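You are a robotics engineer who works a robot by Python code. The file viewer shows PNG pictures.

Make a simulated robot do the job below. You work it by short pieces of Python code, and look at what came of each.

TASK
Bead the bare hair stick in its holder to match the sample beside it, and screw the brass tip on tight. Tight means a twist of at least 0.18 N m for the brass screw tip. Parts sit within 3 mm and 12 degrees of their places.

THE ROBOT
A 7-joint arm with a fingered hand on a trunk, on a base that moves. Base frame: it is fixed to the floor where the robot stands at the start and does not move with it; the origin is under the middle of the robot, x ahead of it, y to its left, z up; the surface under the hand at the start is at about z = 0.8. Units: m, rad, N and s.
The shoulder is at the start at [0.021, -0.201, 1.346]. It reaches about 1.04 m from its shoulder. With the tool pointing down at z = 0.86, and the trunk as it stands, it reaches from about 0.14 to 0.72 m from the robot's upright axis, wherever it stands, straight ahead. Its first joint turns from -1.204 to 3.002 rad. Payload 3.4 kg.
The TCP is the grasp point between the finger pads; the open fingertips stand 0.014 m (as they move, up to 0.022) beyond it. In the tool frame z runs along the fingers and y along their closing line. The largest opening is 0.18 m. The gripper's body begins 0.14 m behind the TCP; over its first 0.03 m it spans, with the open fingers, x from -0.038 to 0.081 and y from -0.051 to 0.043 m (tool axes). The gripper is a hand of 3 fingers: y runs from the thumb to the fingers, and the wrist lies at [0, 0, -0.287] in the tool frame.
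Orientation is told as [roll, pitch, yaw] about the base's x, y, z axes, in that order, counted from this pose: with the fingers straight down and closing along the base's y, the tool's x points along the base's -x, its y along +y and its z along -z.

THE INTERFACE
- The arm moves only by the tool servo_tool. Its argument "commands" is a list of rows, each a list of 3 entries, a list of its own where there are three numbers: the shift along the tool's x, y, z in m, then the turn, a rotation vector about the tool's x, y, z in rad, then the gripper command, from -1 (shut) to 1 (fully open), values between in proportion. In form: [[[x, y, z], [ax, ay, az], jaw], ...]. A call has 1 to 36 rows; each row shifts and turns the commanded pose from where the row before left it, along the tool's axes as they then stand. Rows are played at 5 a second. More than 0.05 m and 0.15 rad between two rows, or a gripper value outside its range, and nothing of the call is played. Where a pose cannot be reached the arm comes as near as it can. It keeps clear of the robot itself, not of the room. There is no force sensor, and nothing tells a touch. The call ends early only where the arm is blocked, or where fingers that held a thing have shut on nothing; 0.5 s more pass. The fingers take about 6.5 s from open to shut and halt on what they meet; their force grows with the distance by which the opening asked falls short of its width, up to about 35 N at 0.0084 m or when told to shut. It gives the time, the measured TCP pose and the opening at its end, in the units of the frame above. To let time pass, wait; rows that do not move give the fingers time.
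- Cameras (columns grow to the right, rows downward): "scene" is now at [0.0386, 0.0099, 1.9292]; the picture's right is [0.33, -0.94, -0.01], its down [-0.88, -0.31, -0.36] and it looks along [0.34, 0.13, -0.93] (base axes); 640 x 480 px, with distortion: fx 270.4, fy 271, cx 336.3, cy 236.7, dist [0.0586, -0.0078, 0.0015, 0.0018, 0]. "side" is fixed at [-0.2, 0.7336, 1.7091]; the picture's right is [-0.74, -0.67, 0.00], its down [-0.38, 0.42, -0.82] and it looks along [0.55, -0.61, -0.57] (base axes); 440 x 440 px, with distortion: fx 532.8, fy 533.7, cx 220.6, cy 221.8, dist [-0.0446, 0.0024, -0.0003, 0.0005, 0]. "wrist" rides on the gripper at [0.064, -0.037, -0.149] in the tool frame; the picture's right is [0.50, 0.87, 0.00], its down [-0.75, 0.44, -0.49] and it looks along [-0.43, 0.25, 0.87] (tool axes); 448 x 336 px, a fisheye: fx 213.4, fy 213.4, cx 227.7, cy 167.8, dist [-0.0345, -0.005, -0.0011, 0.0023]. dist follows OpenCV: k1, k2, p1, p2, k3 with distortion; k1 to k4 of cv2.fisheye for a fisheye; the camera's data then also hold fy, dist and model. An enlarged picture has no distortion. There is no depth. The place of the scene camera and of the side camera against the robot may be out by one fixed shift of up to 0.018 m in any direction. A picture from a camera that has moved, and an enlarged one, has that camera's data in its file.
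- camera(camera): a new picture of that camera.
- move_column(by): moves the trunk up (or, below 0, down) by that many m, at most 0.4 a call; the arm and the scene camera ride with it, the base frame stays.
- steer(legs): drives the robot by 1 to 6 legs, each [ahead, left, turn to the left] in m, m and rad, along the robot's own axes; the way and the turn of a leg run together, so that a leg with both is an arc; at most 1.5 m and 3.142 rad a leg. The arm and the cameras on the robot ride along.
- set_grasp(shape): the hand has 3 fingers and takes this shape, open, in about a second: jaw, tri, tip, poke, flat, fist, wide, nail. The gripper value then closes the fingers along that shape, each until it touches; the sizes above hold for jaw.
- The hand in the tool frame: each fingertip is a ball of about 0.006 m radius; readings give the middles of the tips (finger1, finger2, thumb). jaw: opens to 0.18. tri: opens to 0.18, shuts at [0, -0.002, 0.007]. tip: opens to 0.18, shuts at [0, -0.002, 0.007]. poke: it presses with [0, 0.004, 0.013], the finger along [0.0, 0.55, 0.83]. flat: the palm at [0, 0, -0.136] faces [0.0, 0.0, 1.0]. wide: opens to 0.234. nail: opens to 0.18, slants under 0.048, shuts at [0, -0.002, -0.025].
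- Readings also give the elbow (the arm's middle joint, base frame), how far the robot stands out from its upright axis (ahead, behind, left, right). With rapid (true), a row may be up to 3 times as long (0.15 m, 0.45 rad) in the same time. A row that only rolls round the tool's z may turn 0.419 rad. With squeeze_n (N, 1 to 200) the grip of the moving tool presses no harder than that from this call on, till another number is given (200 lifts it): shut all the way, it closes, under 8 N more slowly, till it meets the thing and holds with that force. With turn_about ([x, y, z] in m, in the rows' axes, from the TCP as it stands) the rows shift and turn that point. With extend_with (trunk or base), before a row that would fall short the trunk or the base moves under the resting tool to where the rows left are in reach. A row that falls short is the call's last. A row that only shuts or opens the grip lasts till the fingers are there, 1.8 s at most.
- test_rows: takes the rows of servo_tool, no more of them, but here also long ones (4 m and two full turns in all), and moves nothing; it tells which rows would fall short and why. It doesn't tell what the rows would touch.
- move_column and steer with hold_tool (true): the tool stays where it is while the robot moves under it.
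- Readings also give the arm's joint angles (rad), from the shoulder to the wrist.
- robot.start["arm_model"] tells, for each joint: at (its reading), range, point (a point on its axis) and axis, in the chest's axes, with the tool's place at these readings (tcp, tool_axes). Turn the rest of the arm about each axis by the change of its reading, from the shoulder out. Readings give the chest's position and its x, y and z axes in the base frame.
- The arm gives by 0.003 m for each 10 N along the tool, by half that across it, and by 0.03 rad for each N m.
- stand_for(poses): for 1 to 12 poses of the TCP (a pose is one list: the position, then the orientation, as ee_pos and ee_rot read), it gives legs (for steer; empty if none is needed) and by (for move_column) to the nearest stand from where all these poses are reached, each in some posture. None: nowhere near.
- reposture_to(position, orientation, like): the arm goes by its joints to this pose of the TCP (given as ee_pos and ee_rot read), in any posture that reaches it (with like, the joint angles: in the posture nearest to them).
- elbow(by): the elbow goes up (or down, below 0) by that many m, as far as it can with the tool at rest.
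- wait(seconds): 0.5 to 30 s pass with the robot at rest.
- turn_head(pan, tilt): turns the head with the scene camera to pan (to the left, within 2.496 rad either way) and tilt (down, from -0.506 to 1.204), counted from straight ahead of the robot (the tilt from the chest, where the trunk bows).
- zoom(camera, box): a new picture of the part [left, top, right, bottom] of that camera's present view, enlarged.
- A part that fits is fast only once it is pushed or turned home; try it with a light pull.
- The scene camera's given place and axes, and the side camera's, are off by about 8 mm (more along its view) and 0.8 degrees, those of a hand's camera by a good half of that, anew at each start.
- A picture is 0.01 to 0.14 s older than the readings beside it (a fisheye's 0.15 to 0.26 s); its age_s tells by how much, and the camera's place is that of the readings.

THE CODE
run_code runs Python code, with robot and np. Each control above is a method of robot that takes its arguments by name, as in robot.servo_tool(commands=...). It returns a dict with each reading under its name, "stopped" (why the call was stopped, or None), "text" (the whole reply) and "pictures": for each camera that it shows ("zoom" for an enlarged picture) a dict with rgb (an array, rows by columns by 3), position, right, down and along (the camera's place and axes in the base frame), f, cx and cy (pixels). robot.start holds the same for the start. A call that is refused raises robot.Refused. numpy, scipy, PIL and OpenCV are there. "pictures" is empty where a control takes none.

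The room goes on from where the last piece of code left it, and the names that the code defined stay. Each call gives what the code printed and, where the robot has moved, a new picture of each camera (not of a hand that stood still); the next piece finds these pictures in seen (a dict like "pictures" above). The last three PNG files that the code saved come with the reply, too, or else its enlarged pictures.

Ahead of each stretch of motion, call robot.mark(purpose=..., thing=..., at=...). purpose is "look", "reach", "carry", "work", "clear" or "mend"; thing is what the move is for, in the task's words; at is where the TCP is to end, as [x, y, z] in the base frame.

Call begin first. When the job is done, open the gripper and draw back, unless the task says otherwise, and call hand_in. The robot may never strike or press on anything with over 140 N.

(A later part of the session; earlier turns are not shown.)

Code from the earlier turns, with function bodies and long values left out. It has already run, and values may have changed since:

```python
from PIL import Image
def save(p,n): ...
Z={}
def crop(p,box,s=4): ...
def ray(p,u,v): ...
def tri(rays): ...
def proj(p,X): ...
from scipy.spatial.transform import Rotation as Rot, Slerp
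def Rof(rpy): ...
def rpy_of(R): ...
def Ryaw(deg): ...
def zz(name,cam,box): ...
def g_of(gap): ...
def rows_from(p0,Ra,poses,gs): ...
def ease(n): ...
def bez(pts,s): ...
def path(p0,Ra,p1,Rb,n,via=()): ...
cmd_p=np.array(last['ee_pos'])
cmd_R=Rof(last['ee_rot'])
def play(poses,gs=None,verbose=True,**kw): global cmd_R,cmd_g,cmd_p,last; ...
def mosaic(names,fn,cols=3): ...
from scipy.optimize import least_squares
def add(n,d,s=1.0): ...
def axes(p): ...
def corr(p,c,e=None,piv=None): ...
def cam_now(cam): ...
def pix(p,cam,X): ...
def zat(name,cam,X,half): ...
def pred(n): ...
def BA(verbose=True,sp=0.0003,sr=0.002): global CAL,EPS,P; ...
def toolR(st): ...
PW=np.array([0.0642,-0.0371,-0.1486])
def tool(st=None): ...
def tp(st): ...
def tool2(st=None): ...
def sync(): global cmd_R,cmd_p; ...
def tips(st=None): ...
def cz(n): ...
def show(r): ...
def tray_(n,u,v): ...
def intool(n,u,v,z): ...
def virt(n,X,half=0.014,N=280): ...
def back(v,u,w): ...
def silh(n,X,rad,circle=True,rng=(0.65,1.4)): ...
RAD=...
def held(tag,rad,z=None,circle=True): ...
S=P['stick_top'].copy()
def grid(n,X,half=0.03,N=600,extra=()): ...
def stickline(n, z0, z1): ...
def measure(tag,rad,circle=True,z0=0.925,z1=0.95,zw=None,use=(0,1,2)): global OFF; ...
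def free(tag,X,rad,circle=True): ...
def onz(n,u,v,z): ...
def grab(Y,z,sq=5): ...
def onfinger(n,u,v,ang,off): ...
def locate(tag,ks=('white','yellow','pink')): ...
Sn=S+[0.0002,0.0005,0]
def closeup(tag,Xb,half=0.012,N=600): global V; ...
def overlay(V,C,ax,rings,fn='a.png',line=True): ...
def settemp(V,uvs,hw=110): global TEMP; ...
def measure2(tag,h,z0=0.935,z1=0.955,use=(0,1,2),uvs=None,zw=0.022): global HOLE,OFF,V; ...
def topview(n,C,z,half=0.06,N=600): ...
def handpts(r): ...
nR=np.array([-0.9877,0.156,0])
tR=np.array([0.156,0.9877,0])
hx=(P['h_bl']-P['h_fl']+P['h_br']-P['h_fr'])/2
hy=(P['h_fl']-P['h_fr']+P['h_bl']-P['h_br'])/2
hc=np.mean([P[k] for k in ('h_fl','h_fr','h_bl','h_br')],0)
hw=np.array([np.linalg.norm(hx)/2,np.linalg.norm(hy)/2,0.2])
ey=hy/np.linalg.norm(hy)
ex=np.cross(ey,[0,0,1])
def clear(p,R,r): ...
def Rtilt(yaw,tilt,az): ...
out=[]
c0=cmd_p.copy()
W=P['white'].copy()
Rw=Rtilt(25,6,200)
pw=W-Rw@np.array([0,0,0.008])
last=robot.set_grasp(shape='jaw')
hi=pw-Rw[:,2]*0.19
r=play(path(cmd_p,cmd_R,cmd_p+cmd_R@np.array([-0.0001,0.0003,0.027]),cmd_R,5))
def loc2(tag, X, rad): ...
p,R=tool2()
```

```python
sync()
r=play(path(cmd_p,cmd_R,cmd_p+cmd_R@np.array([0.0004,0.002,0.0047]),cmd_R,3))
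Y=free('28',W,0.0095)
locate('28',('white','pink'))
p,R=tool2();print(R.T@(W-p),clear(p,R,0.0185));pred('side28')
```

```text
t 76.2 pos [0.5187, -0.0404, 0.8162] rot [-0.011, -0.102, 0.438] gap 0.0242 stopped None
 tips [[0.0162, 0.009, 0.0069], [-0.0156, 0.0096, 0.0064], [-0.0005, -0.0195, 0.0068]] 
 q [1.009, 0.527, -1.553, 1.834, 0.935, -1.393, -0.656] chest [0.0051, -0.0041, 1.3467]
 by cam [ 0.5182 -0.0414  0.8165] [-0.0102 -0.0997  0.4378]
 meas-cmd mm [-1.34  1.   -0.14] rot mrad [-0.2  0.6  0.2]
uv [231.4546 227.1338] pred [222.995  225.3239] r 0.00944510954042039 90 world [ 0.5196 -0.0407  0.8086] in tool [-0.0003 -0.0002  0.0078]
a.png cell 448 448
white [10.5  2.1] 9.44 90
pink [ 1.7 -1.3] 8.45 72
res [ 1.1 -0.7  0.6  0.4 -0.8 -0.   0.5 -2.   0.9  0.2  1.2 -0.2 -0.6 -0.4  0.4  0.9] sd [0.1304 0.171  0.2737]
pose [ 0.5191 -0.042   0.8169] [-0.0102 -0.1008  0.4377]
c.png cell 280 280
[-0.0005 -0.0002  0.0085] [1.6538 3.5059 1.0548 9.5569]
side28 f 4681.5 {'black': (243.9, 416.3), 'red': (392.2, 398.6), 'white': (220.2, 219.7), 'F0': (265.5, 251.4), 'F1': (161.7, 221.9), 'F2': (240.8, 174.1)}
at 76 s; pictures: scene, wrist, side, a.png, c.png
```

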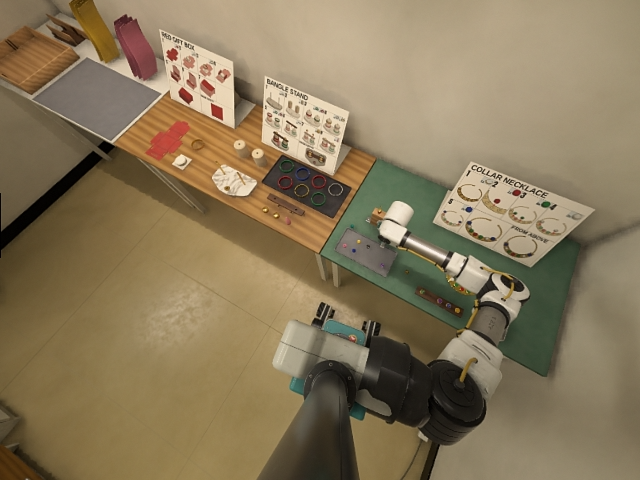

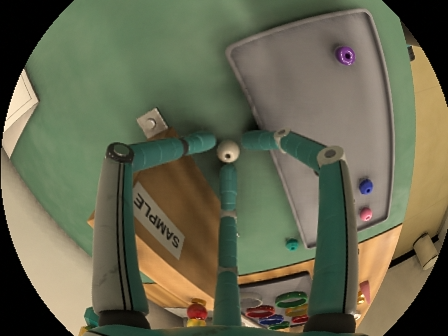

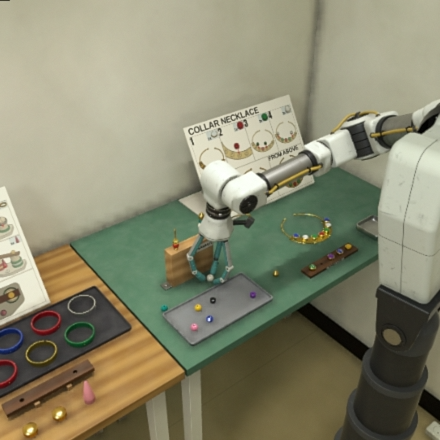

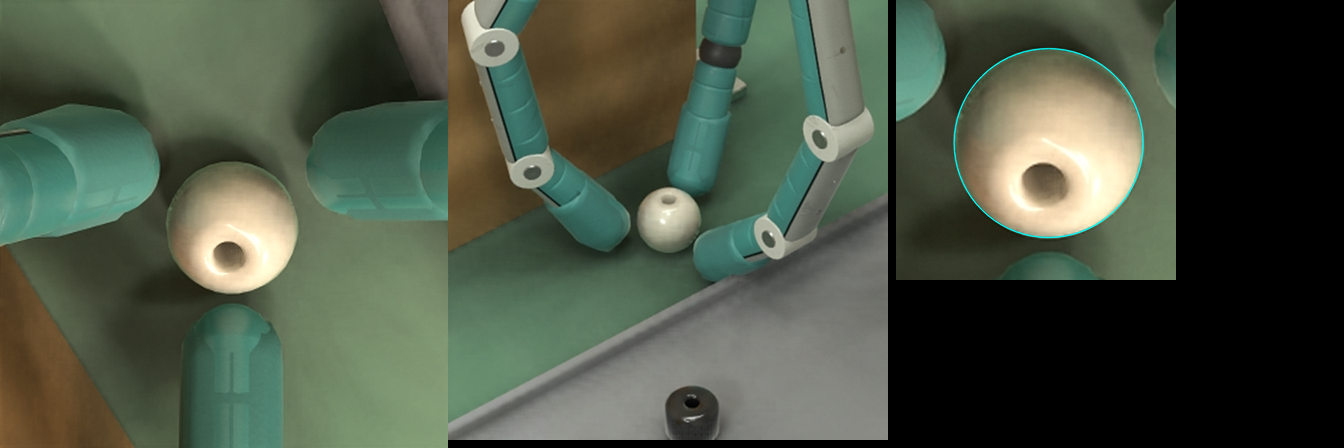

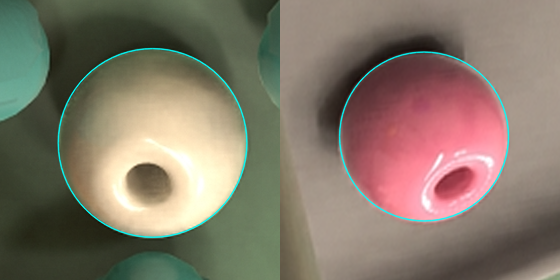

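```python
sync()
r=play([(cmd_p.copy(),cmd_R)]*2,-1,squeeze_n=5)
p,R=tool2();zt=(R.T@(W-p))[2]
s=held('29',0.0095,zt)
mosaic([crop(Z['w29'],(100,100,350,350),3),crop(Z['side29'],(95,95,345,345),3)],'b.png')
```

```text
t 77.3 pos [0.5185, -0.0403, 0.8157] rot [-0.011, -0.102, 0.438] gap 0.0154 stopped None
 tips [[0.0124, 0.0065, 0.007], [-0.012, 0.0061, 0.0069], [0.0, -0.0131, 0.0065]] 
 q [1.007, 0.527, -1.553, 1.834, 0.934, -1.391, -0.656] chest [0.0051, -0.0041, 1.3467]
 by cam [ 0.5182 -0.0421  0.8152] [-0.011  -0.1004  0.4382]
 meas-cmd mm [-0.71  0.79 -1.49] rot mrad [-0.6 -0.7  0.3]
uv [224.4987 228.2649] r 0.009504595715113459 62 bead in tool [-0.0004  0.0008  0.007 ] tips centre [ 0.0001 -0.0002  0.0068]
b.png cell 750 750
at 77 s; pictures: scene, wrist, side, b.png
```

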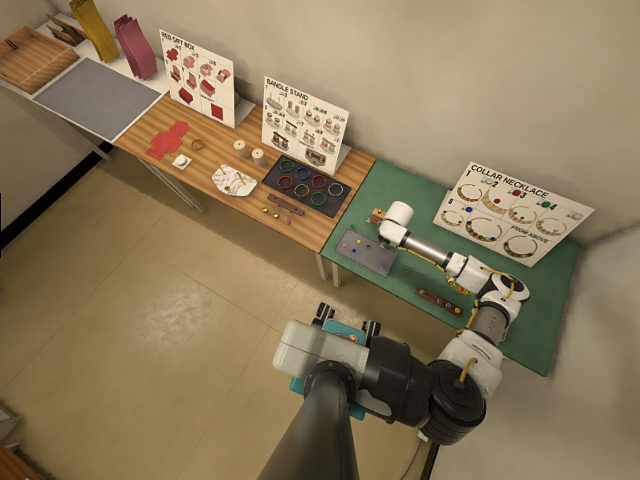

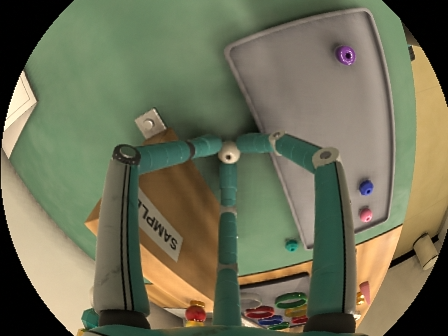

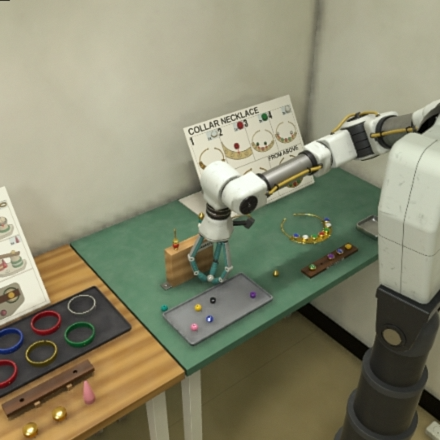

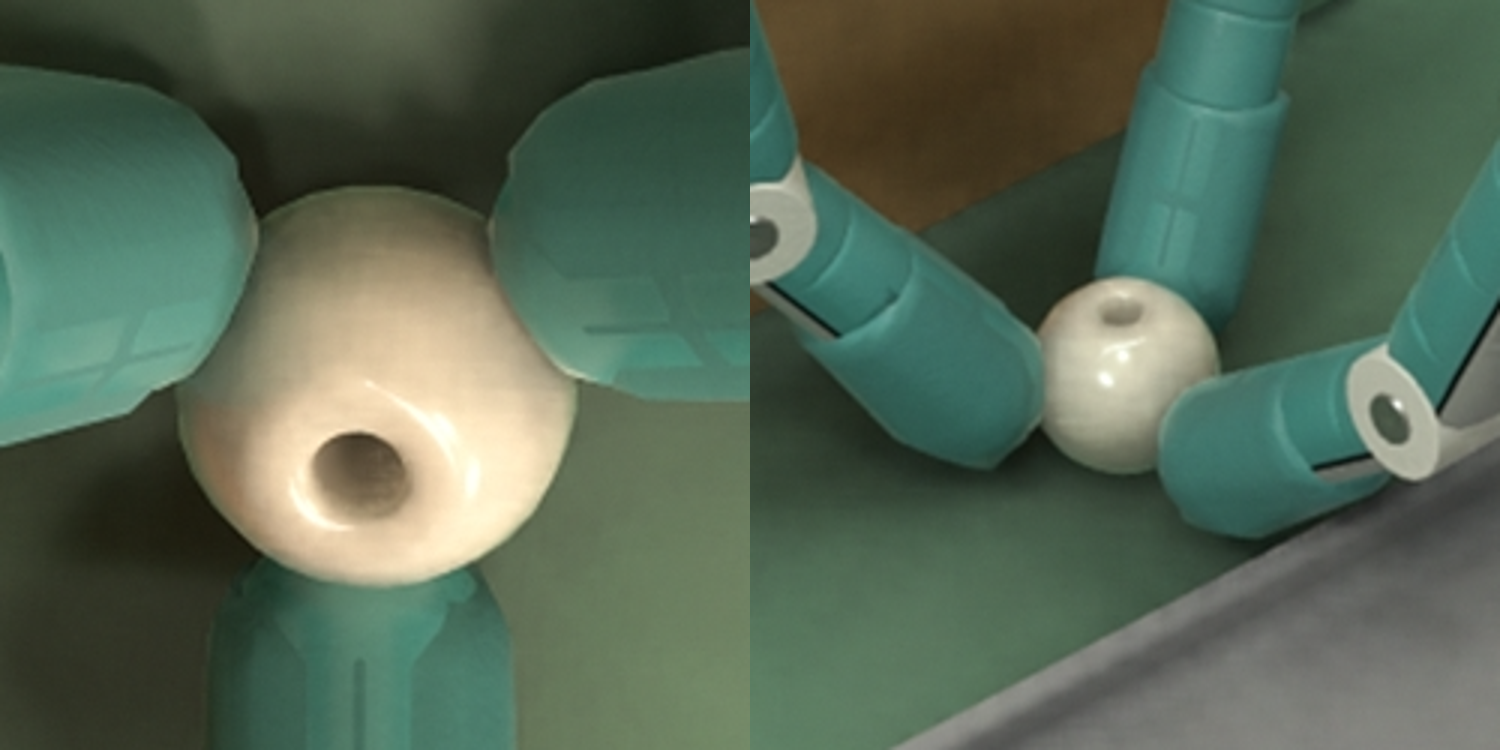

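```python
bt=intool('w29',*s['uv'],0.0075);print(bt)
sync();Rg=Rot.from_euler('z',np.radians(38)).as_matrix()@cmd_R
tg=Sn+[0,0,0.013]-Rg@bt
up=-cmd_R[:,2]
def stickclear(p,R,r,bead=None):
    q,rad=handpts(r);X=p+q@R.T
    if bead: X=np.vstack([X,p+R@bt]);rad=np.append(rad,bead)
    return 1000*(np.sqrt(((X[:,:2]-S[:2])**2).sum(1)+np.maximum(X[:,2]-S[2],0)**2)-rad).min()
def smooth(x): x=np.clip(x,0,1);return x*x*(3-2*x)
rv=Rot.from_matrix(Rg@cmd_R.T).as_rotvec()
ps=[(bez([cmd_p,cmd_p+up*0.07+[-0.004,0,0],cmd_p+up*0.16+[-0.01,0,0],cmd_p+up*0.24+[0.005,0.02,0],tg+[0,0,0.065],tg+[0,0,0.025],tg],s),Rot.from_rotvec(rv*smooth((s-0.3)/0.55)).as_matrix()@cmd_R) for s in ease(24)]
cl=np.array([np.append(clear(p,R,0.0135),stickclear(p,R,0.0135,0.0095)) for p,R in ps]);print(np.c_[[p for p,_ in ps],np.round(cl,1)])
if cl[3:,1].min()>4 and cl[:,3].min()>6 and cl[:-4,4].min()>8:
    robot.mark(purpose='carry',thing='white bead',at=[float(S[0]),float(S[1]),0.952])
    r=play(ps);measure('30',0.0095,True,z0=0.942,z1=0.956)
```

```text
[-0.0006  0.0009  0.0075]
[[  0.5181  -0.0412   0.8172   2.4      6.6      4.3     10.7     28.    ]
 [  0.5173  -0.0414   0.8226   7.8      7.5      7.6     11.5     28.8   ]
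 [  0.5159  -0.0417   0.8317  16.9      8.9     13.7     13.      30.2   ]
 [  0.5139  -0.042    0.8446  29.8     10.8     24.3     19.3     32.1   ]
 [  0.5117  -0.0423   0.8611  46.3     13.3     39.3     26.9     34.3   ]
 [  0.5094  -0.0422   0.8809  66.1     15.6     58.1     29.      36.5   ]
 [  0.5076  -0.0415   0.9035  88.7     26.3     80.1     30.5     40.4   ]
 [  0.507   -0.0399   0.9277 112.8     36.9    104.2     30.5     47.3   ]
 [  0.5084  -0.0369   0.9521 137.3     50.2    128.6     28.4     48.2   ]
 [  0.5122  -0.0325   0.9751 160.3     66.2    151.8     30.1     53.7   ]
 [  0.5187  -0.0266   0.9951 180.3     81.8    172.2     33.9     58.9   ]
 [  0.5276  -0.0198   1.0108 196.      94.6    188.8     39.8     58.5   ]
 [  0.5382  -0.0124   1.0214 206.6    103.4    200.7     47.      56.8   ]
 [  0.5492  -0.0052   1.0267 211.9    107.7    207.7     54.      53.9   ]
 [  0.5594   0.0012   1.0272 212.4    107.7    210.3     59.6     48.6   ]
 [  0.568    0.0064   1.024  209.2    104.     209.3     62.6     41.9   ]
 [  0.5743   0.01     1.0184 203.6     98.3    205.7     61.      34.6   ]
 [  0.5783   0.0123   1.0116 196.8     91.5    200.5     59.2     27.2   ]
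 [  0.5806   0.0136   1.0048 190.      84.7    194.9     57.      20.3   ]
 [  0.5816   0.0141   0.9988 184.      78.7    189.7     54.8     14.2   ]
 [  0.5819   0.0143   0.9941 179.2     73.9    185.4     52.5      9.5   ]
 [  0.582    0.0143   0.9907 175.9     70.6    182.3     50.6      6.1   ]
 [  0.582    0.0144   0.9887 173.9     68.6    180.5     49.6      4.2   ]
 [  0.582    0.0144   0.9881 173.3     68.     179.9     49.2      3.5   ]]
t 82.4 pos [0.5811, 0.014, 0.9899] rot [-0.011, -0.106, 1.101] gap 0.0158 stopped None
 tips [[0.0109, 0.0082, 0.0071], [-0.012, 0.0061, 0.0069], [-0.0003, -0.0116, 0.007]] 
 q [1.299, 0.405, -1.407, 1.742, 1.293, -1.564, -1.368] chest [0.0058, -0.0047, 1.3449]
 by cam [0.5809 0.0136 0.9895] [-0.0074 -0.1065  1.0988]
 meas-cmd mm [-1.03 -0.54  1.6 ] rot mrad [ 5.3 -0.7 -1.2]
w30 [ 0.9982 -0.0597] stick [-2.55 -2.55 -2.55 -2.55] r 9.54 n 61 rel 1.48
side30 [-0.6713 -0.7412] stick [-0.2  -0.15 -0.15 -0.15] r 9.51 n 59 rel -0.27
scene30 [ 0.0269 -0.9996] stick [-0.6 -0.6 -0.6 -0.6] r 9.42 n 55 rel 0.83
offset mm [ 1.4024 -0.8353  0.    ] res [-0.0345 -0.0498  0.039 ] tri [0.5816 0.0154 0.984 ] by arm [0.5809 0.0154 0.9823]
a.png cell 600 600
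b.png cell 280 280
at 82 s; pictures: scene, wrist, side, a.png, b.png
```

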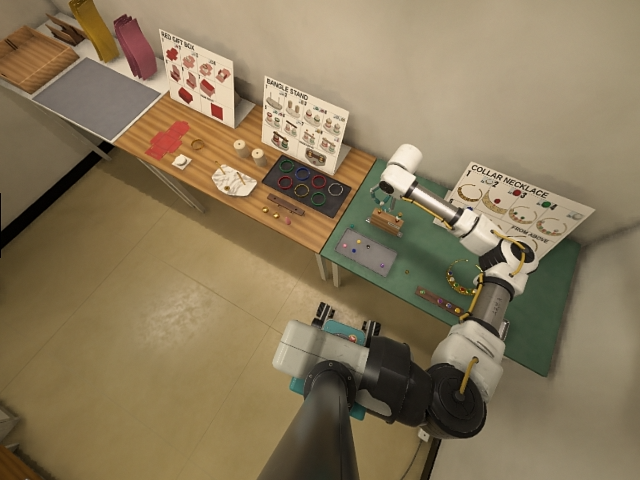

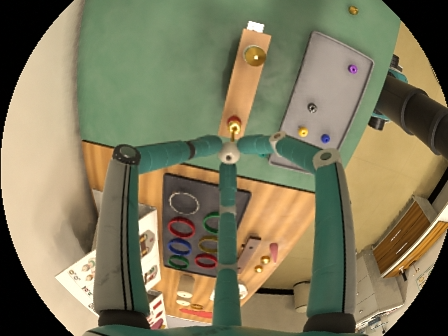

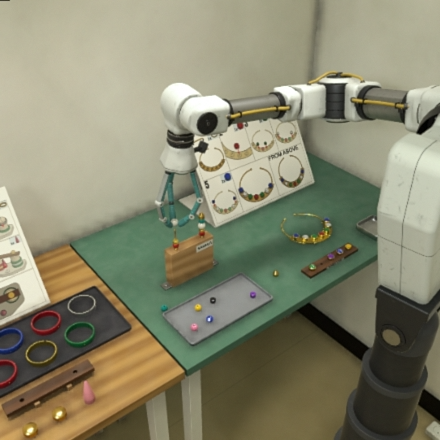

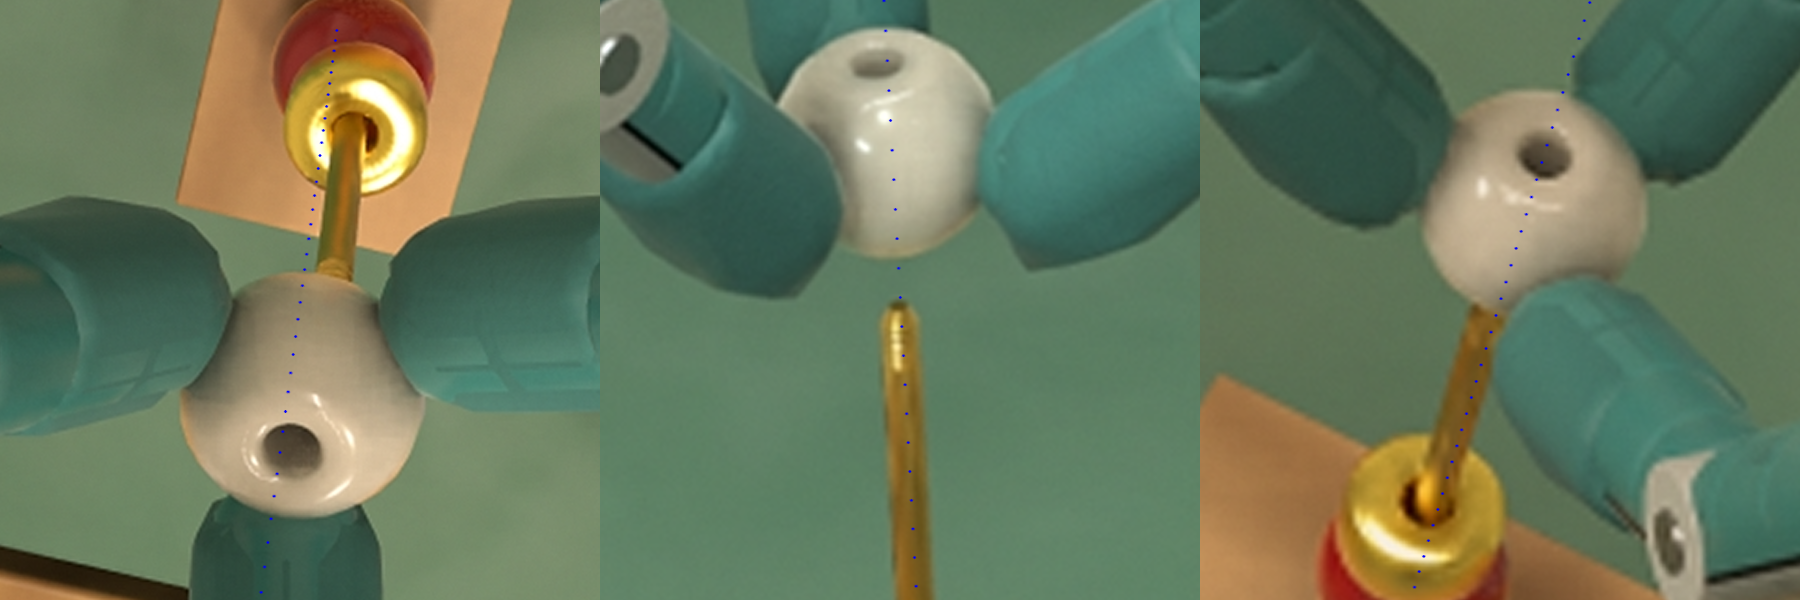

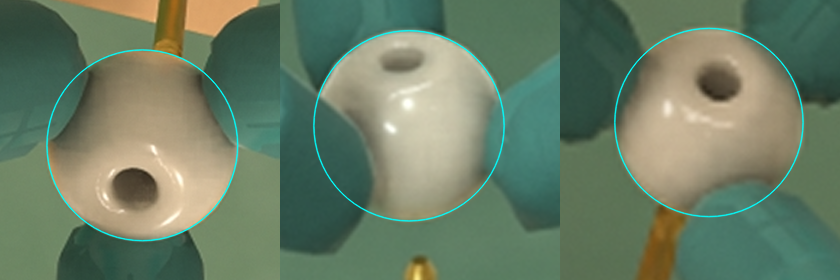

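```python
sync()
R1=Rot.from_rotvec(np.array([0.025,-0.044,0])*0.85).as_matrix()@cmd_R
b1=cmd_p+cmd_R@bt-OFF+[0,0,-0.005]
r=play(path(cmd_p,cmd_R,b1-R1@bt,R1,4))
measure('31',0.0095,True,z0=0.942,z1=0.956)
```

```text
t 83.6 pos [0.5815, 0.0153, 0.9858] rot [-0.034, -0.139, 1.102] gap 0.016 stopped None
 tips [[0.0124, 0.0064, 0.0068], [-0.012, 0.0061, 0.0069], [-0.0003, -0.0116, 0.007]] 
 q [1.281, 0.428, -1.414, 1.787, 1.246, -1.532, -1.347] chest [0.0058, -0.0046, 1.3449]
 by cam [0.5808 0.0144 0.9837] [-0.0356 -0.1378  1.1025]
 meas-cmd mm [1.86 0.34 0.1 ] rot mrad [-4.1  0.2 -0.9]
w31 [ 0.9931 -0.1169] stick [-0.65 -0.65 -0.7 ] r 9.55 n 59 rel -0.14
side31 [-0.6713 -0.7412] stick [-0.2  -0.15 -0.15 -0.15] r 9.51 n 52 rel 0.09
scene31 [ 0.0267 -0.9996] stick [-0.6  -0.6  -0.8  -0.95] r 9.41 n 52 rel 0.20
offset mm [-0.1033 -0.1334  0.    ] res [ 0.0556  0.0797 -0.0656] tri [0.5812 0.0159 0.9791] by arm [0.5814 0.0166 0.9774]
a.png cell 600 600
b.png cell 280 280
at 84 s; pictures: scene, wrist, side, a.png, b.png
```

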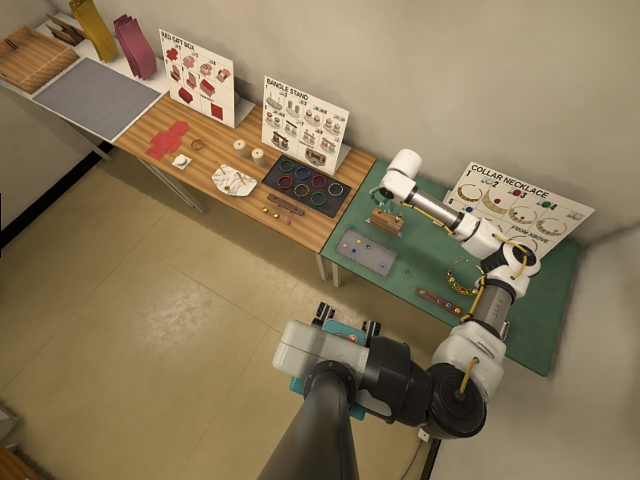

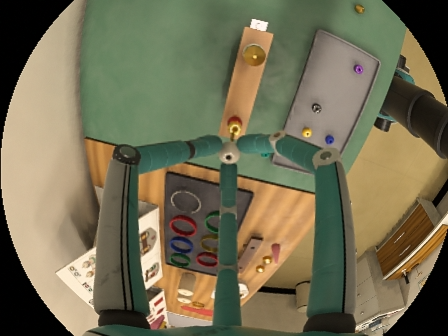

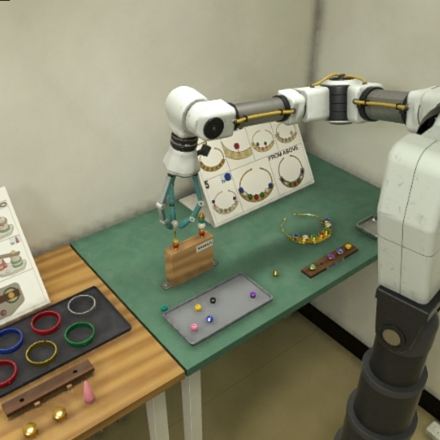

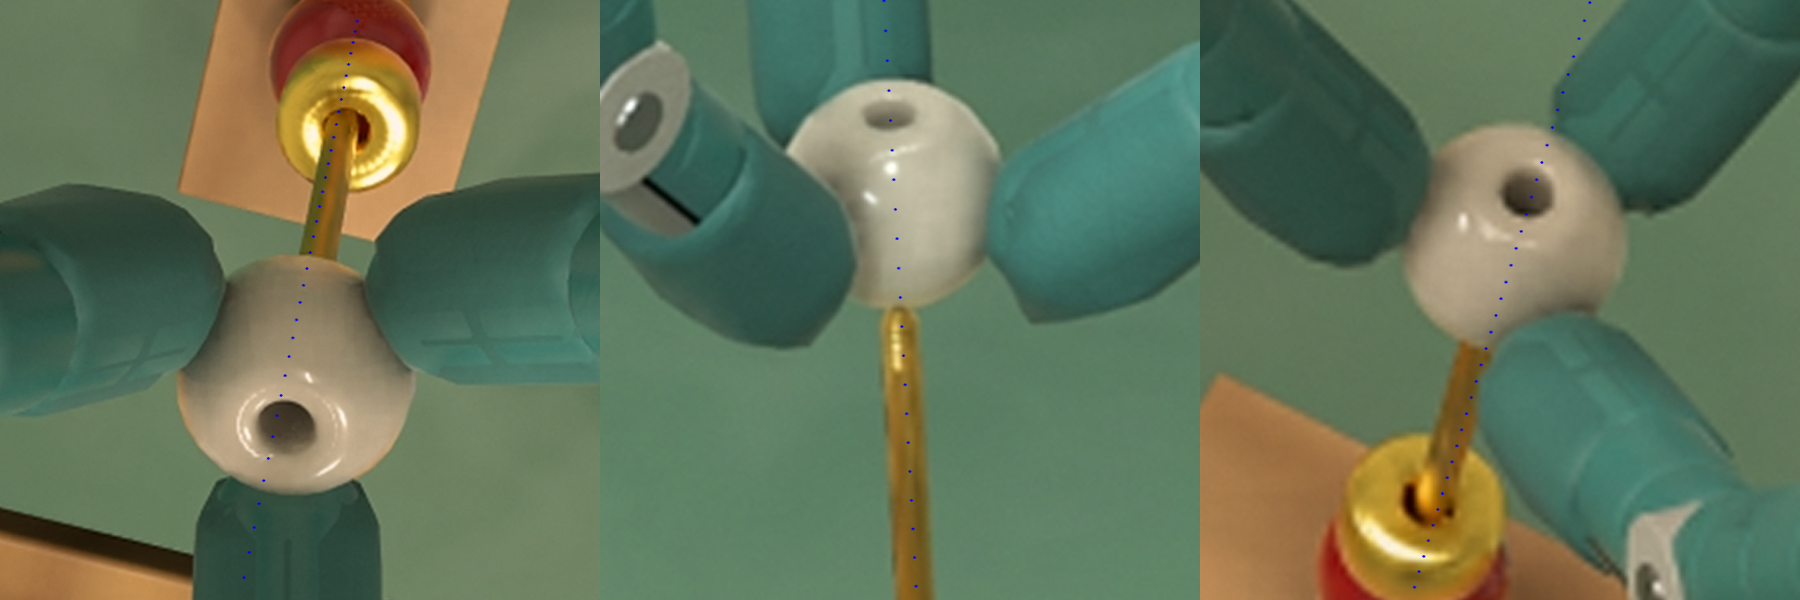

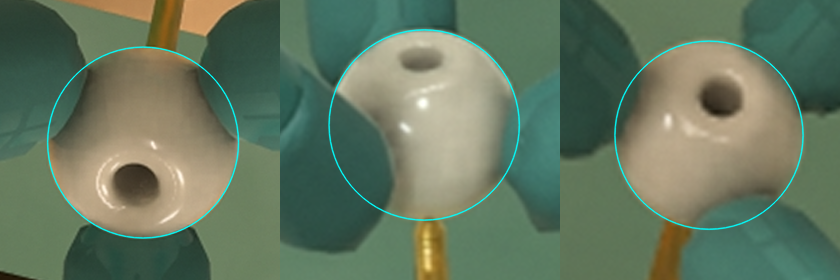

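```python
sync()
r=play(path(cmd_p,cmd_R,cmd_p+[0.0003,0.0001,-0.009],cmd_R,4))
measure('32',0.0095,True,z0=0.940,z1=0.949)
```

```text
t 84.7 pos [0.5819, 0.0136, 0.9755] rot [-0.036, -0.139, 1.103] gap 0.016 stopped None
 tips [[0.0124, 0.0064, 0.0068], [-0.012, 0.0061, 0.0069], [-0.0003, -0.0116, 0.007]] 
 q [1.267, 0.429, -1.422, 1.78, 1.23, -1.518, -1.351] chest [0.0057, -0.0047, 1.3449]
 by cam [0.5814 0.0137 0.9744] [-0.0379 -0.1384  1.1033]
 meas-cmd mm [ 0.19 -1.28 -0.81] rot mrad [-0.7 -2.   0.6]
w32 [ 0.9936 -0.1129] stick [-0.75] r 9.56 n 59 rel 0.51
side32 [-0.6713 -0.7412] stick [-0.15 -0.15 -0.1 ] r 9.50 n 54 rel 0.47
scene32 [ 0.027  -0.9996] stick [-0.5  -0.5  -0.45] r 9.38 n 49 rel 0.71
offset mm [ 0.3402 -0.7938  0.    ] res [-0.0795 -0.1138  0.0934] tri [0.5816 0.0151 0.9691] by arm [0.5819 0.0154 0.9676]
a.png cell 600 600
b.png cell 280 280
at 85 s; pictures: scene, wrist, side, a.png, b.png
```

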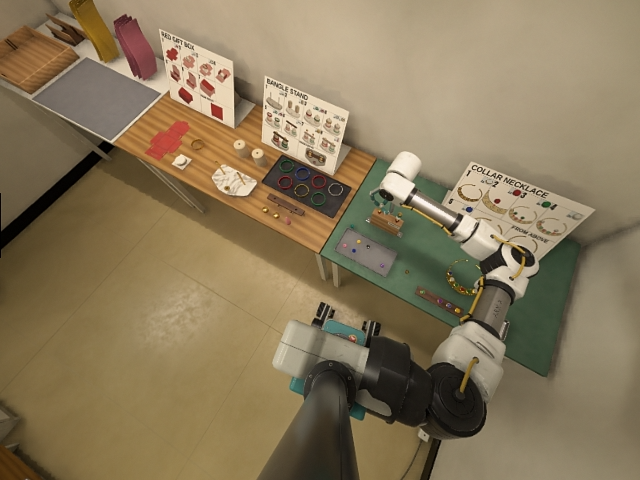

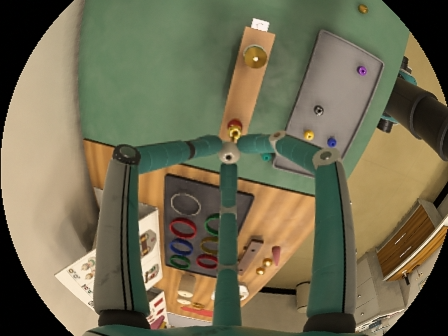

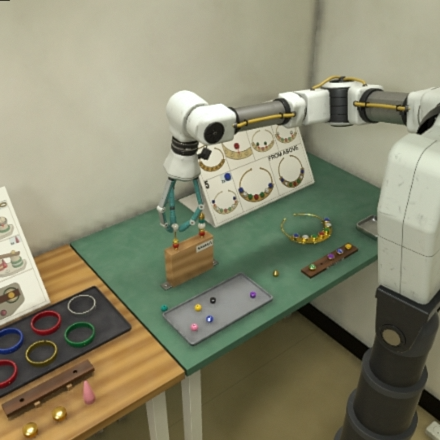

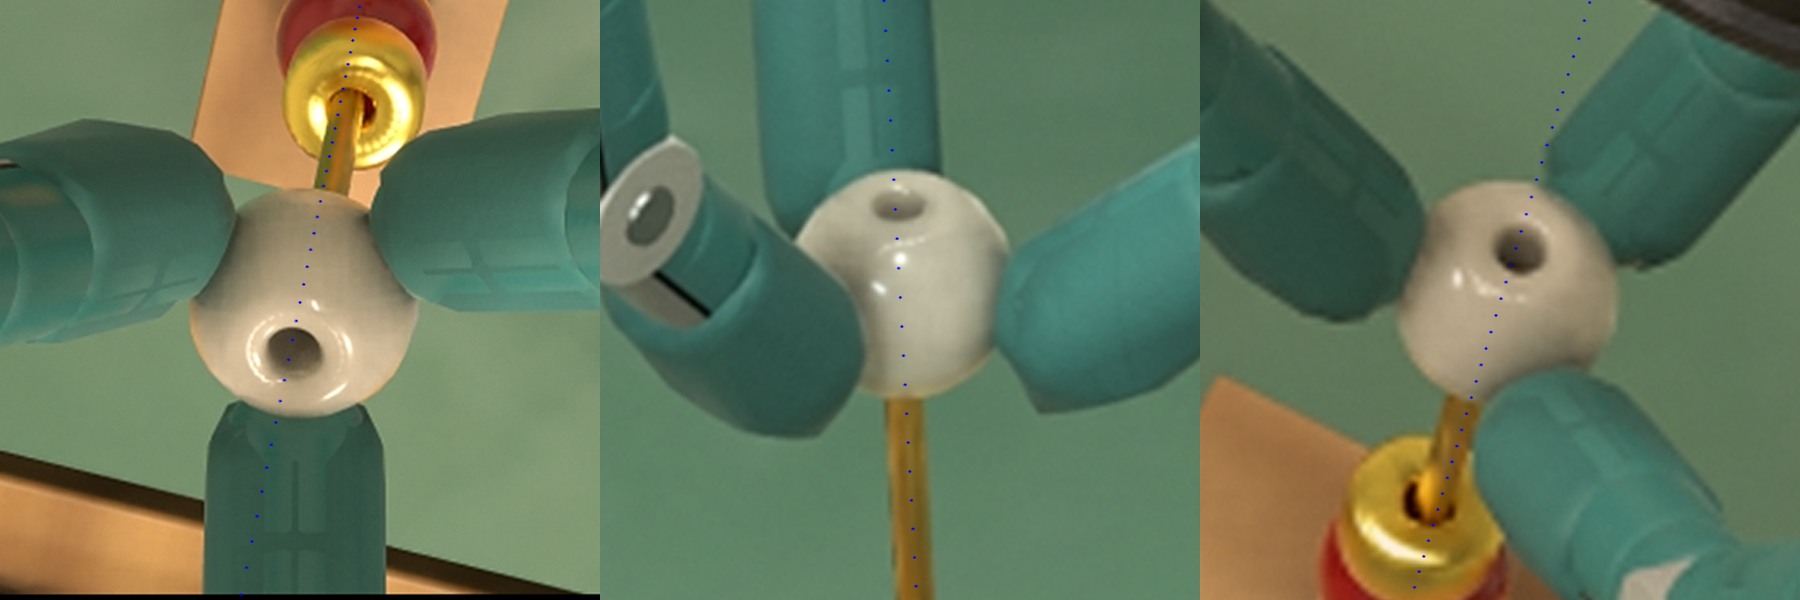

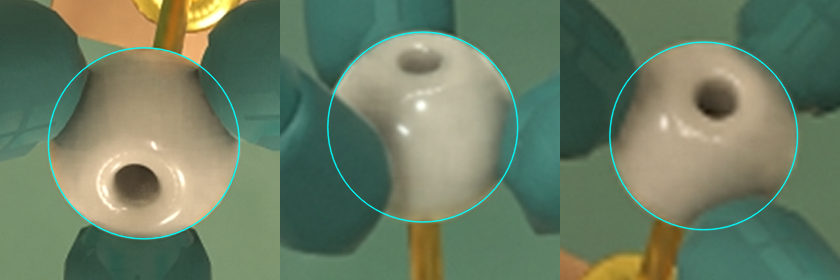

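```python
sync()
c0=cmd_p+[-0.0003,0.0006,0]
r=play([(c0+[0,0,-z],cmd_R) for z in [0.002,0.006,0.0115,0.017,0.022,0.0245]])
s=held('33',0.0095,0.0075);mosaic(['w33','side33','scene33'],'c.png')
if r['stopped'] is None:
    sync();c0=cmd_p.copy()
    robot.mark(purpose='clear',thing='white bead',at=[float(c0[0]),float(c0[1]),1.0])
    r=play([(c0,cmd_R)]+[(c0+[0,0,z],cmd_R) for z in [0.004,0.014,0.029,0.046]],g_of(0.025),verbose=False)
    T=P['teal'].copy();pt=T-nR*0.0035;pt[2]=0.8148
    robot.mark(purpose='reach',thing='teal bead',at=list(map(float,pt)))
    tg=pt+[0,0,0.014]
    ps=path(cmd_p,cmd_R,tg,Ryaw(80.5),17,via=[cmd_p+[-0.02,0.04,0.02],tg+[0,0,0.17],tg+[0,0,0.06]])
    print(np.array([np.append(clear(p,R,0.0185),stickclear(p,R,0.0185)) for p,R in ps]).min(0))
    r=play(ps)
    Y=free('34',T,0.0083,False)
    V=closeup('34c',T);mosaic([Image.fromarray(v['rgb']) for v in V],'b.png')
```

```text
t 86.4 pos [0.5805, 0.0156, 0.9503] rot [-0.036, -0.139, 1.103] gap 0.0163 stopped None
 tips [[0.0124, 0.0064, 0.0068], [-0.0121, 0.0079, 0.007], [-0.0001, -0.013, 0.0067]] 
 q [1.234, 0.426, -1.443, 1.766, 1.194, -1.487, -1.356] chest [0.0058, -0.0046, 1.3449]
 by cam [0.5791 0.0153 0.9505] [-0.0359 -0.1363  1.1034]
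 meas-cmd mm [-1.56  1.19 -0.05] rot mrad [-0.5  1.4  0.2]
uv [230.1195 231.1528] r 0.009480103057706196 43 bead in tool [-0.0006  0.001   0.0075] tips centre [0.0001 0.0004 0.0068]
c.png cell 640 480
[15.2012 48.8663  8.9653 54.2698 14.8651]
t 92.6 pos [0.5316, 0.1118, 0.829] rot [-0.002, -0.004, 1.407] gap 0.0251 stopped None
 tips [[0.0161, 0.0099, 0.0065], [-0.0158, 0.0086, 0.0065], [0.0007, -0.019, 0.0073]] 
 q [1.141, 0.115, -1.627, 1.461, 1.145, -1.422, -1.587] chest [0.0056, -0.0026, 1.3451]
 by cam [0.5319 0.1127 0.828 ] [-0.0031 -0.0043  1.4058]
 meas-cmd mm [-0.18  0.24 -0.32] rot mrad [ 3.7 -3.2  1.4]
uv [225.7457 233.3141] pred [220.2304 230.9923] r 0.008464473888513869 80 world [0.5276 0.1126 0.8072] in tool [0.0004 0.0043 0.0213]
a.png cell 448 448
b.png cell 600 600
at 93 s; pictures: scene, wrist, side, c.png, a.png, b.png
```

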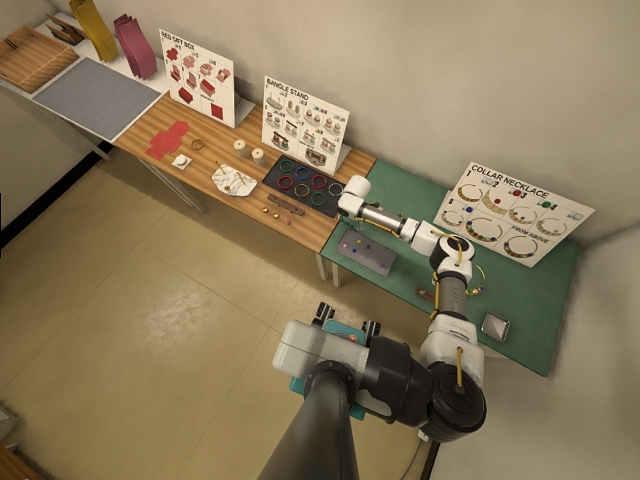

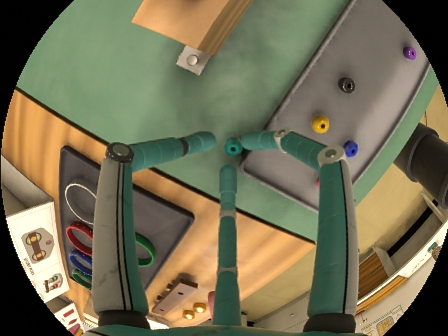

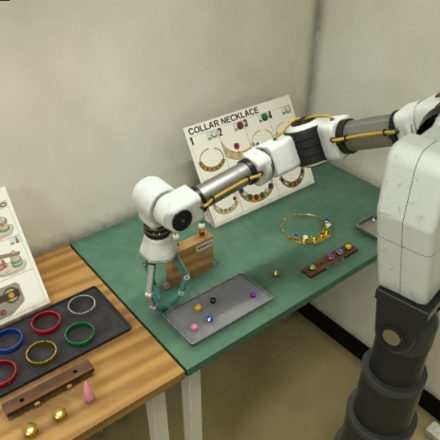

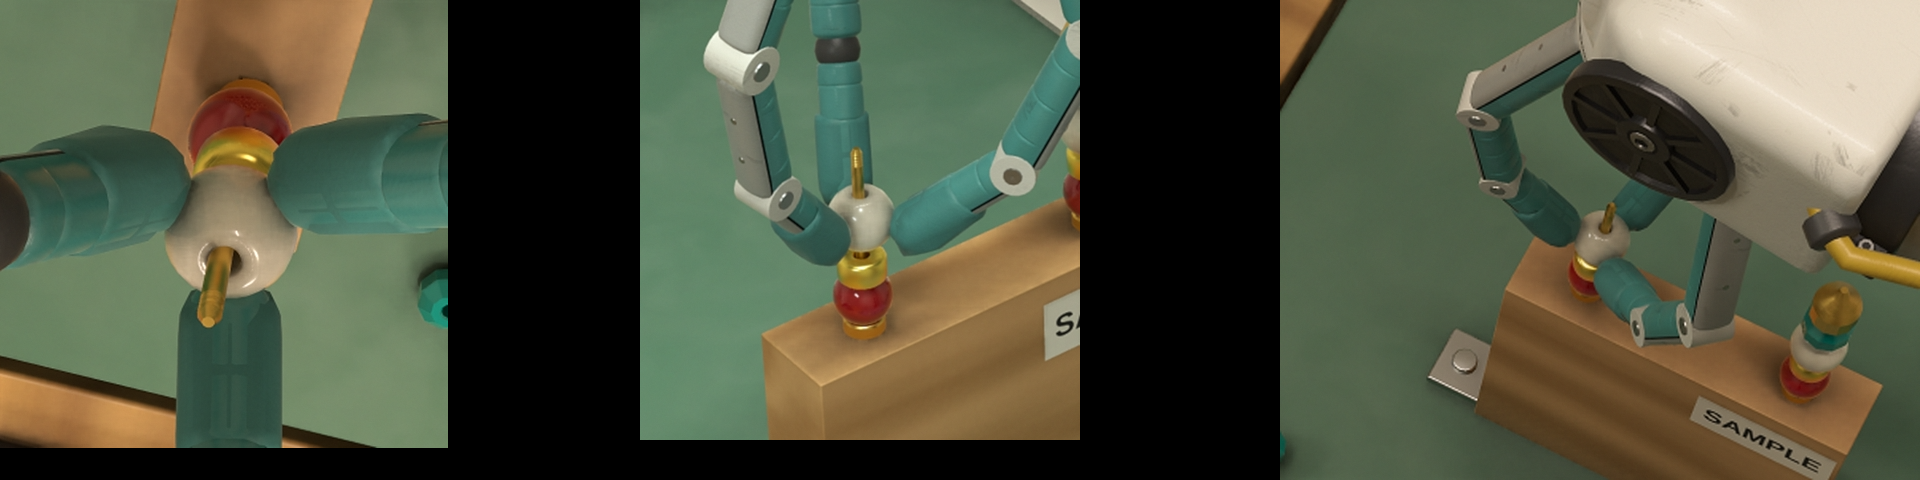

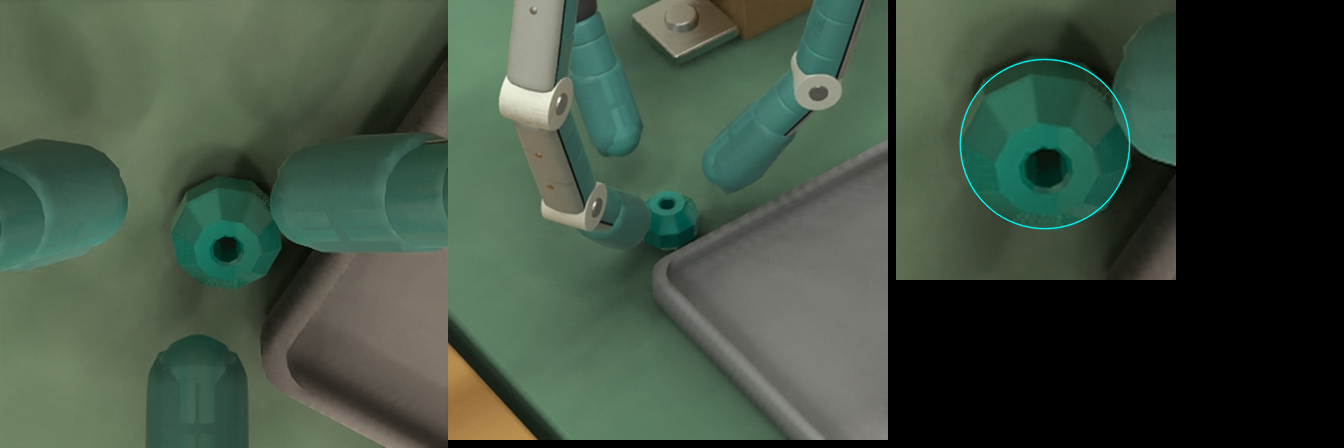

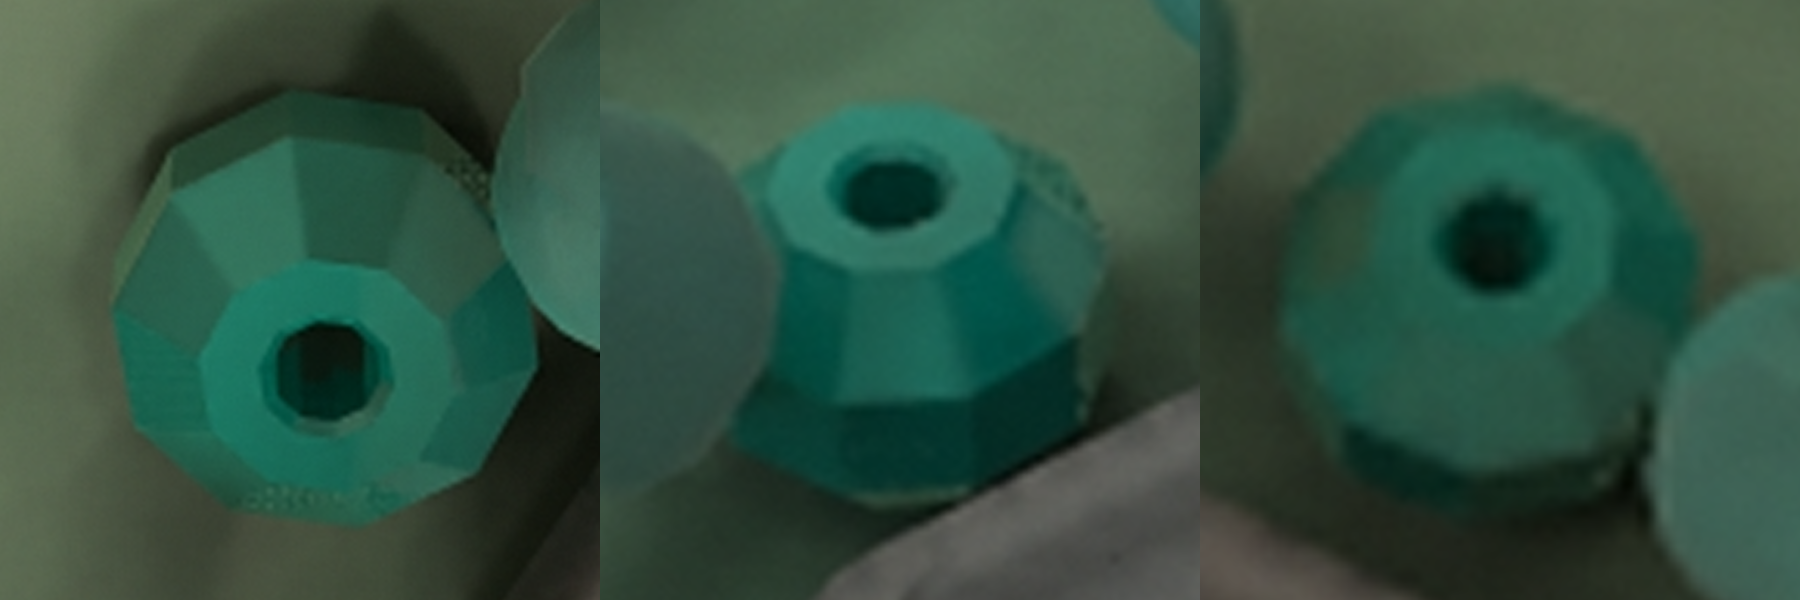

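```python
RAD['teal']=0.0084
def locate2(tag,ks):
    t=last['time'];p,R=tool();ob=[];ims=[]
    for k in ks:
        n='w%s_%s'%(tag,k);zat(n,'wrist',P[k],30);s=silh(n,P[k],RAD[k],k in('white','yellow','pink'))
        if s is None: continue
        print(k,np.round(s['uv']-proj(cz(n),P[k]),1),round(s['r']*1000,2),s['n']);ims.append(s['im'])
        if s['n']>50 and abs(s['r']-RAD[k])<0.0004: ob.append((n,k,s['uv']))
    D=np.concatenate([np.array(last['ee_pos'])-p,Rot.from_matrix(Rof(last['ee_rot'])@R.T).as_rotvec()]);w=np.array([0.0008]*3+[0.0012]*3)
    def f(e): return np.concatenate([e/w,(e-D)/w]+[(proj(corr(Z[n],CAL['wrist'],e,p),P[k])-uv)/1.5 for n,k,uv in ob])
    s=least_squares(f,D/2,x_scale=0.001);EPS[t]=s.x
    print('res',np.round(f(s.x),1))
    p,R=tool2();print('pose',p,rpy_of(R));mosaic(ims,'c.png')
locate2('34',('teal','yellow','blue'))
sync();print(cmd_R.T@(T-cmd_p))
r=play(path(cmd_p,cmd_R,pt+[0,0,0.003],Ryaw(80.5),4))
locate2('35',('teal','yellow','blue'))
p,R=tool2();print(R.T@(T-p),clear(p,R,0.0185))
Y=free('35',T,0.0084,False)
```

```text
teal [8.1 3.5] 8.52 84
yellow [5.5 1.3] 8.46 90
blue [ 3.  -1.4] 7.96 80
res [ 1.  -0.5  0.8 -0.1  0.6  0.2  1.4  0.6 -0.5 -0.1 -0.3 -0.8 -0.7 -1.2 -0.3  0.   0.6  1.5]
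pose [0.5327 0.1123 0.8286] [-0.0024 -0.004   1.406 ]
c.png cell 280 280
[0.0005 0.0042 0.0214]
t 93.7 pos [0.5326, 0.1141, 0.8191] rot [-0.002, -0.006, 1.407] gap 0.0251 stopped None
 tips [[0.0161, 0.0099, 0.0065], [-0.0158, 0.0086, 0.0065], [0.0007, -0.019, 0.0073]] 
 q [1.127, 0.106, -1.635, 1.438, 1.134, -1.407, -1.595] chest [0.0056, -0.0025, 1.3451]
 by cam [0.5314 0.1116 0.8176] [-0.0016 -0.0059  1.4063]
 meas-cmd mm [0.07 0.87 0.56] rot mrad [ 5.5 -2.8  1.6]
teal [ 2.9 -0.8] 8.59 89
yellow [ 0.1 -1.8] 8.45 90
blue [-9.6 -5.4] 8.78 71
res [ 1.   1.7  1.3 -0.  -0.1  0.2 -0.5 -1.4 -0.6 -0.1  0.2 -0.4 -0.6 -0.4  0.5  0.6]
pose [0.5322 0.113  0.8187] [-0.0017 -0.0058  1.4065]
c.png cell 280 280
[0.0011 0.0036 0.0115] [ 4.95   47.9803  2.6129 71.8325]
uv [232.0589 219.611 ] pred [230.9966 218.8989] r 0.00861622183298105 89 world [0.5283 0.1126 0.8072] in tool [0.0011 0.0038 0.0115]
a.png cell 448 448
at 94 s; pictures: scene, wrist, side, c.png, a.png
```

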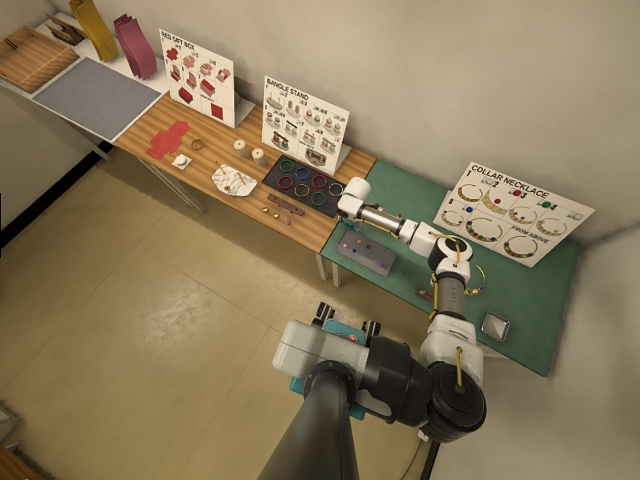

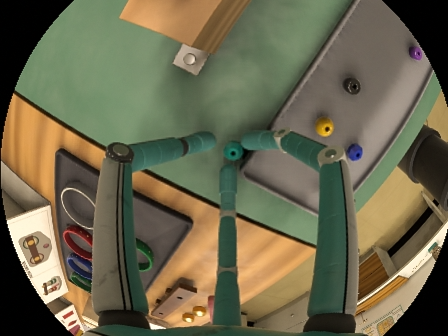

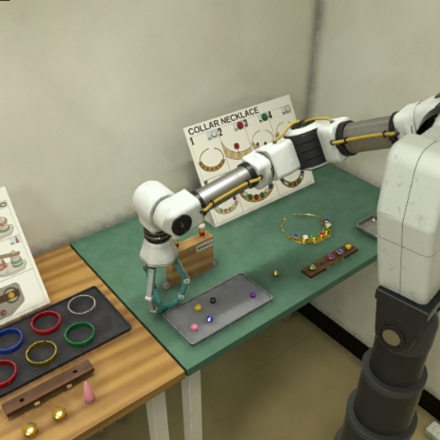

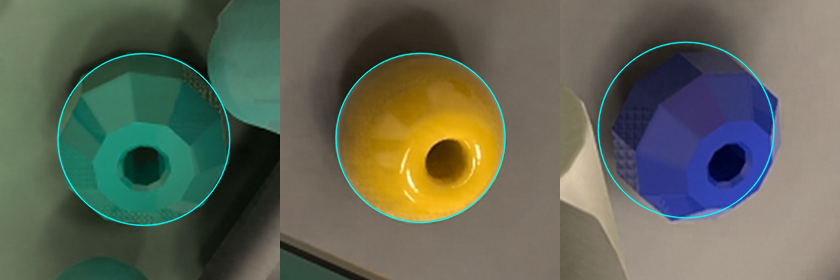

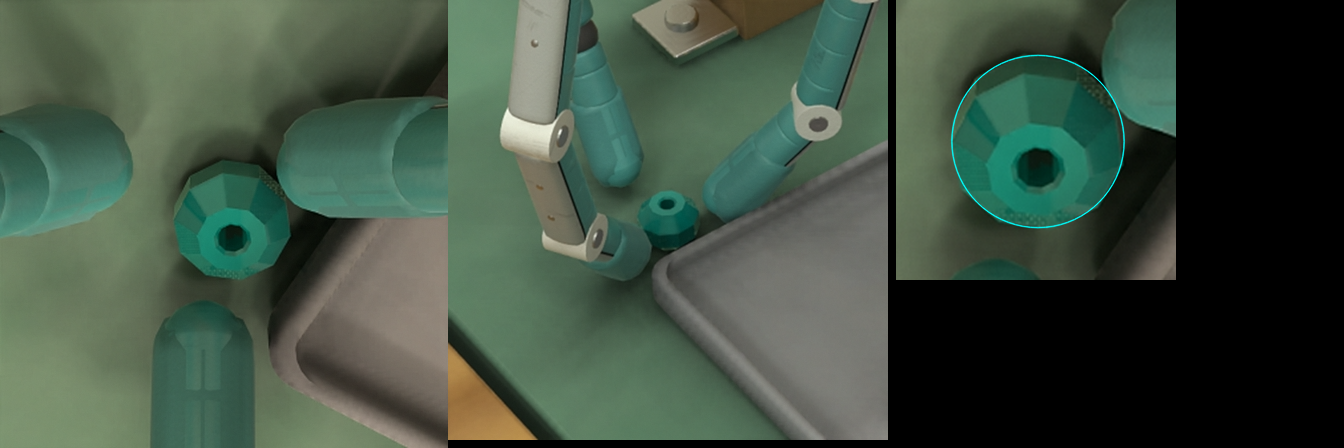

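```python
sync()
r=play(path(cmd_p,cmd_R,cmd_p+cmd_R@np.array([0.0008,0.0003,0.0037]),cmd_R,3))
locate2('36',('teal','yellow'))
p,R=tool2();print(R.T@(T-p),clear(p,R,0.0185),clear(p,R,0.015))
Y=free('36',T,0.0084,False)
```

```text
t 94.6 pos [0.5323, 0.1116, 0.8143] rot [-0.002, -0.004, 1.407] gap 0.0252 stopped None
 tips [[0.0161, 0.0099, 0.0065], [-0.0158, 0.0086, 0.0065], [0.0007, -0.019, 0.0073]] 
 q [1.136, 0.11, -1.656, 1.438, 1.145, -1.389, -1.592] chest [0.0054, -0.0025, 1.3451]
 by cam [0.5307 0.1117 0.8144] [-0.0017 -0.0035  1.4047]
 meas-cmd mm [-0.31 -0.61 -0.62] rot mrad [-2.1  0.2 -0.6]
teal [-0.1  6. ] 8.53 86
yellow [1.9 3.8] 8.51 90
res [ 1.3 -0.5 -0.7  0.2 -0.2  0.9 -0.8 -0.4 -0.7 -0.2  0.1 -1.   0.3 -0.5 -0.4  0.2]
pose [0.5317 0.1113 0.8138] [-0.0019 -0.0037  1.4058]
c.png cell 280 280
[-0.0007  0.0034  0.0066] [ 0.1065 43.3733 -0.1639 70.4756] [ 0.1211 43.3733  1.525  70.4756]
uv [228.28   235.3446] pred [228.2016 234.3887] r 0.008542325572934984 89 world [0.5284 0.1127 0.8072] in tool [-0.0008  0.0034  0.0066]
a.png cell 448 448
at 95 s; pictures: scene, wrist, side, c.png, a.png
```

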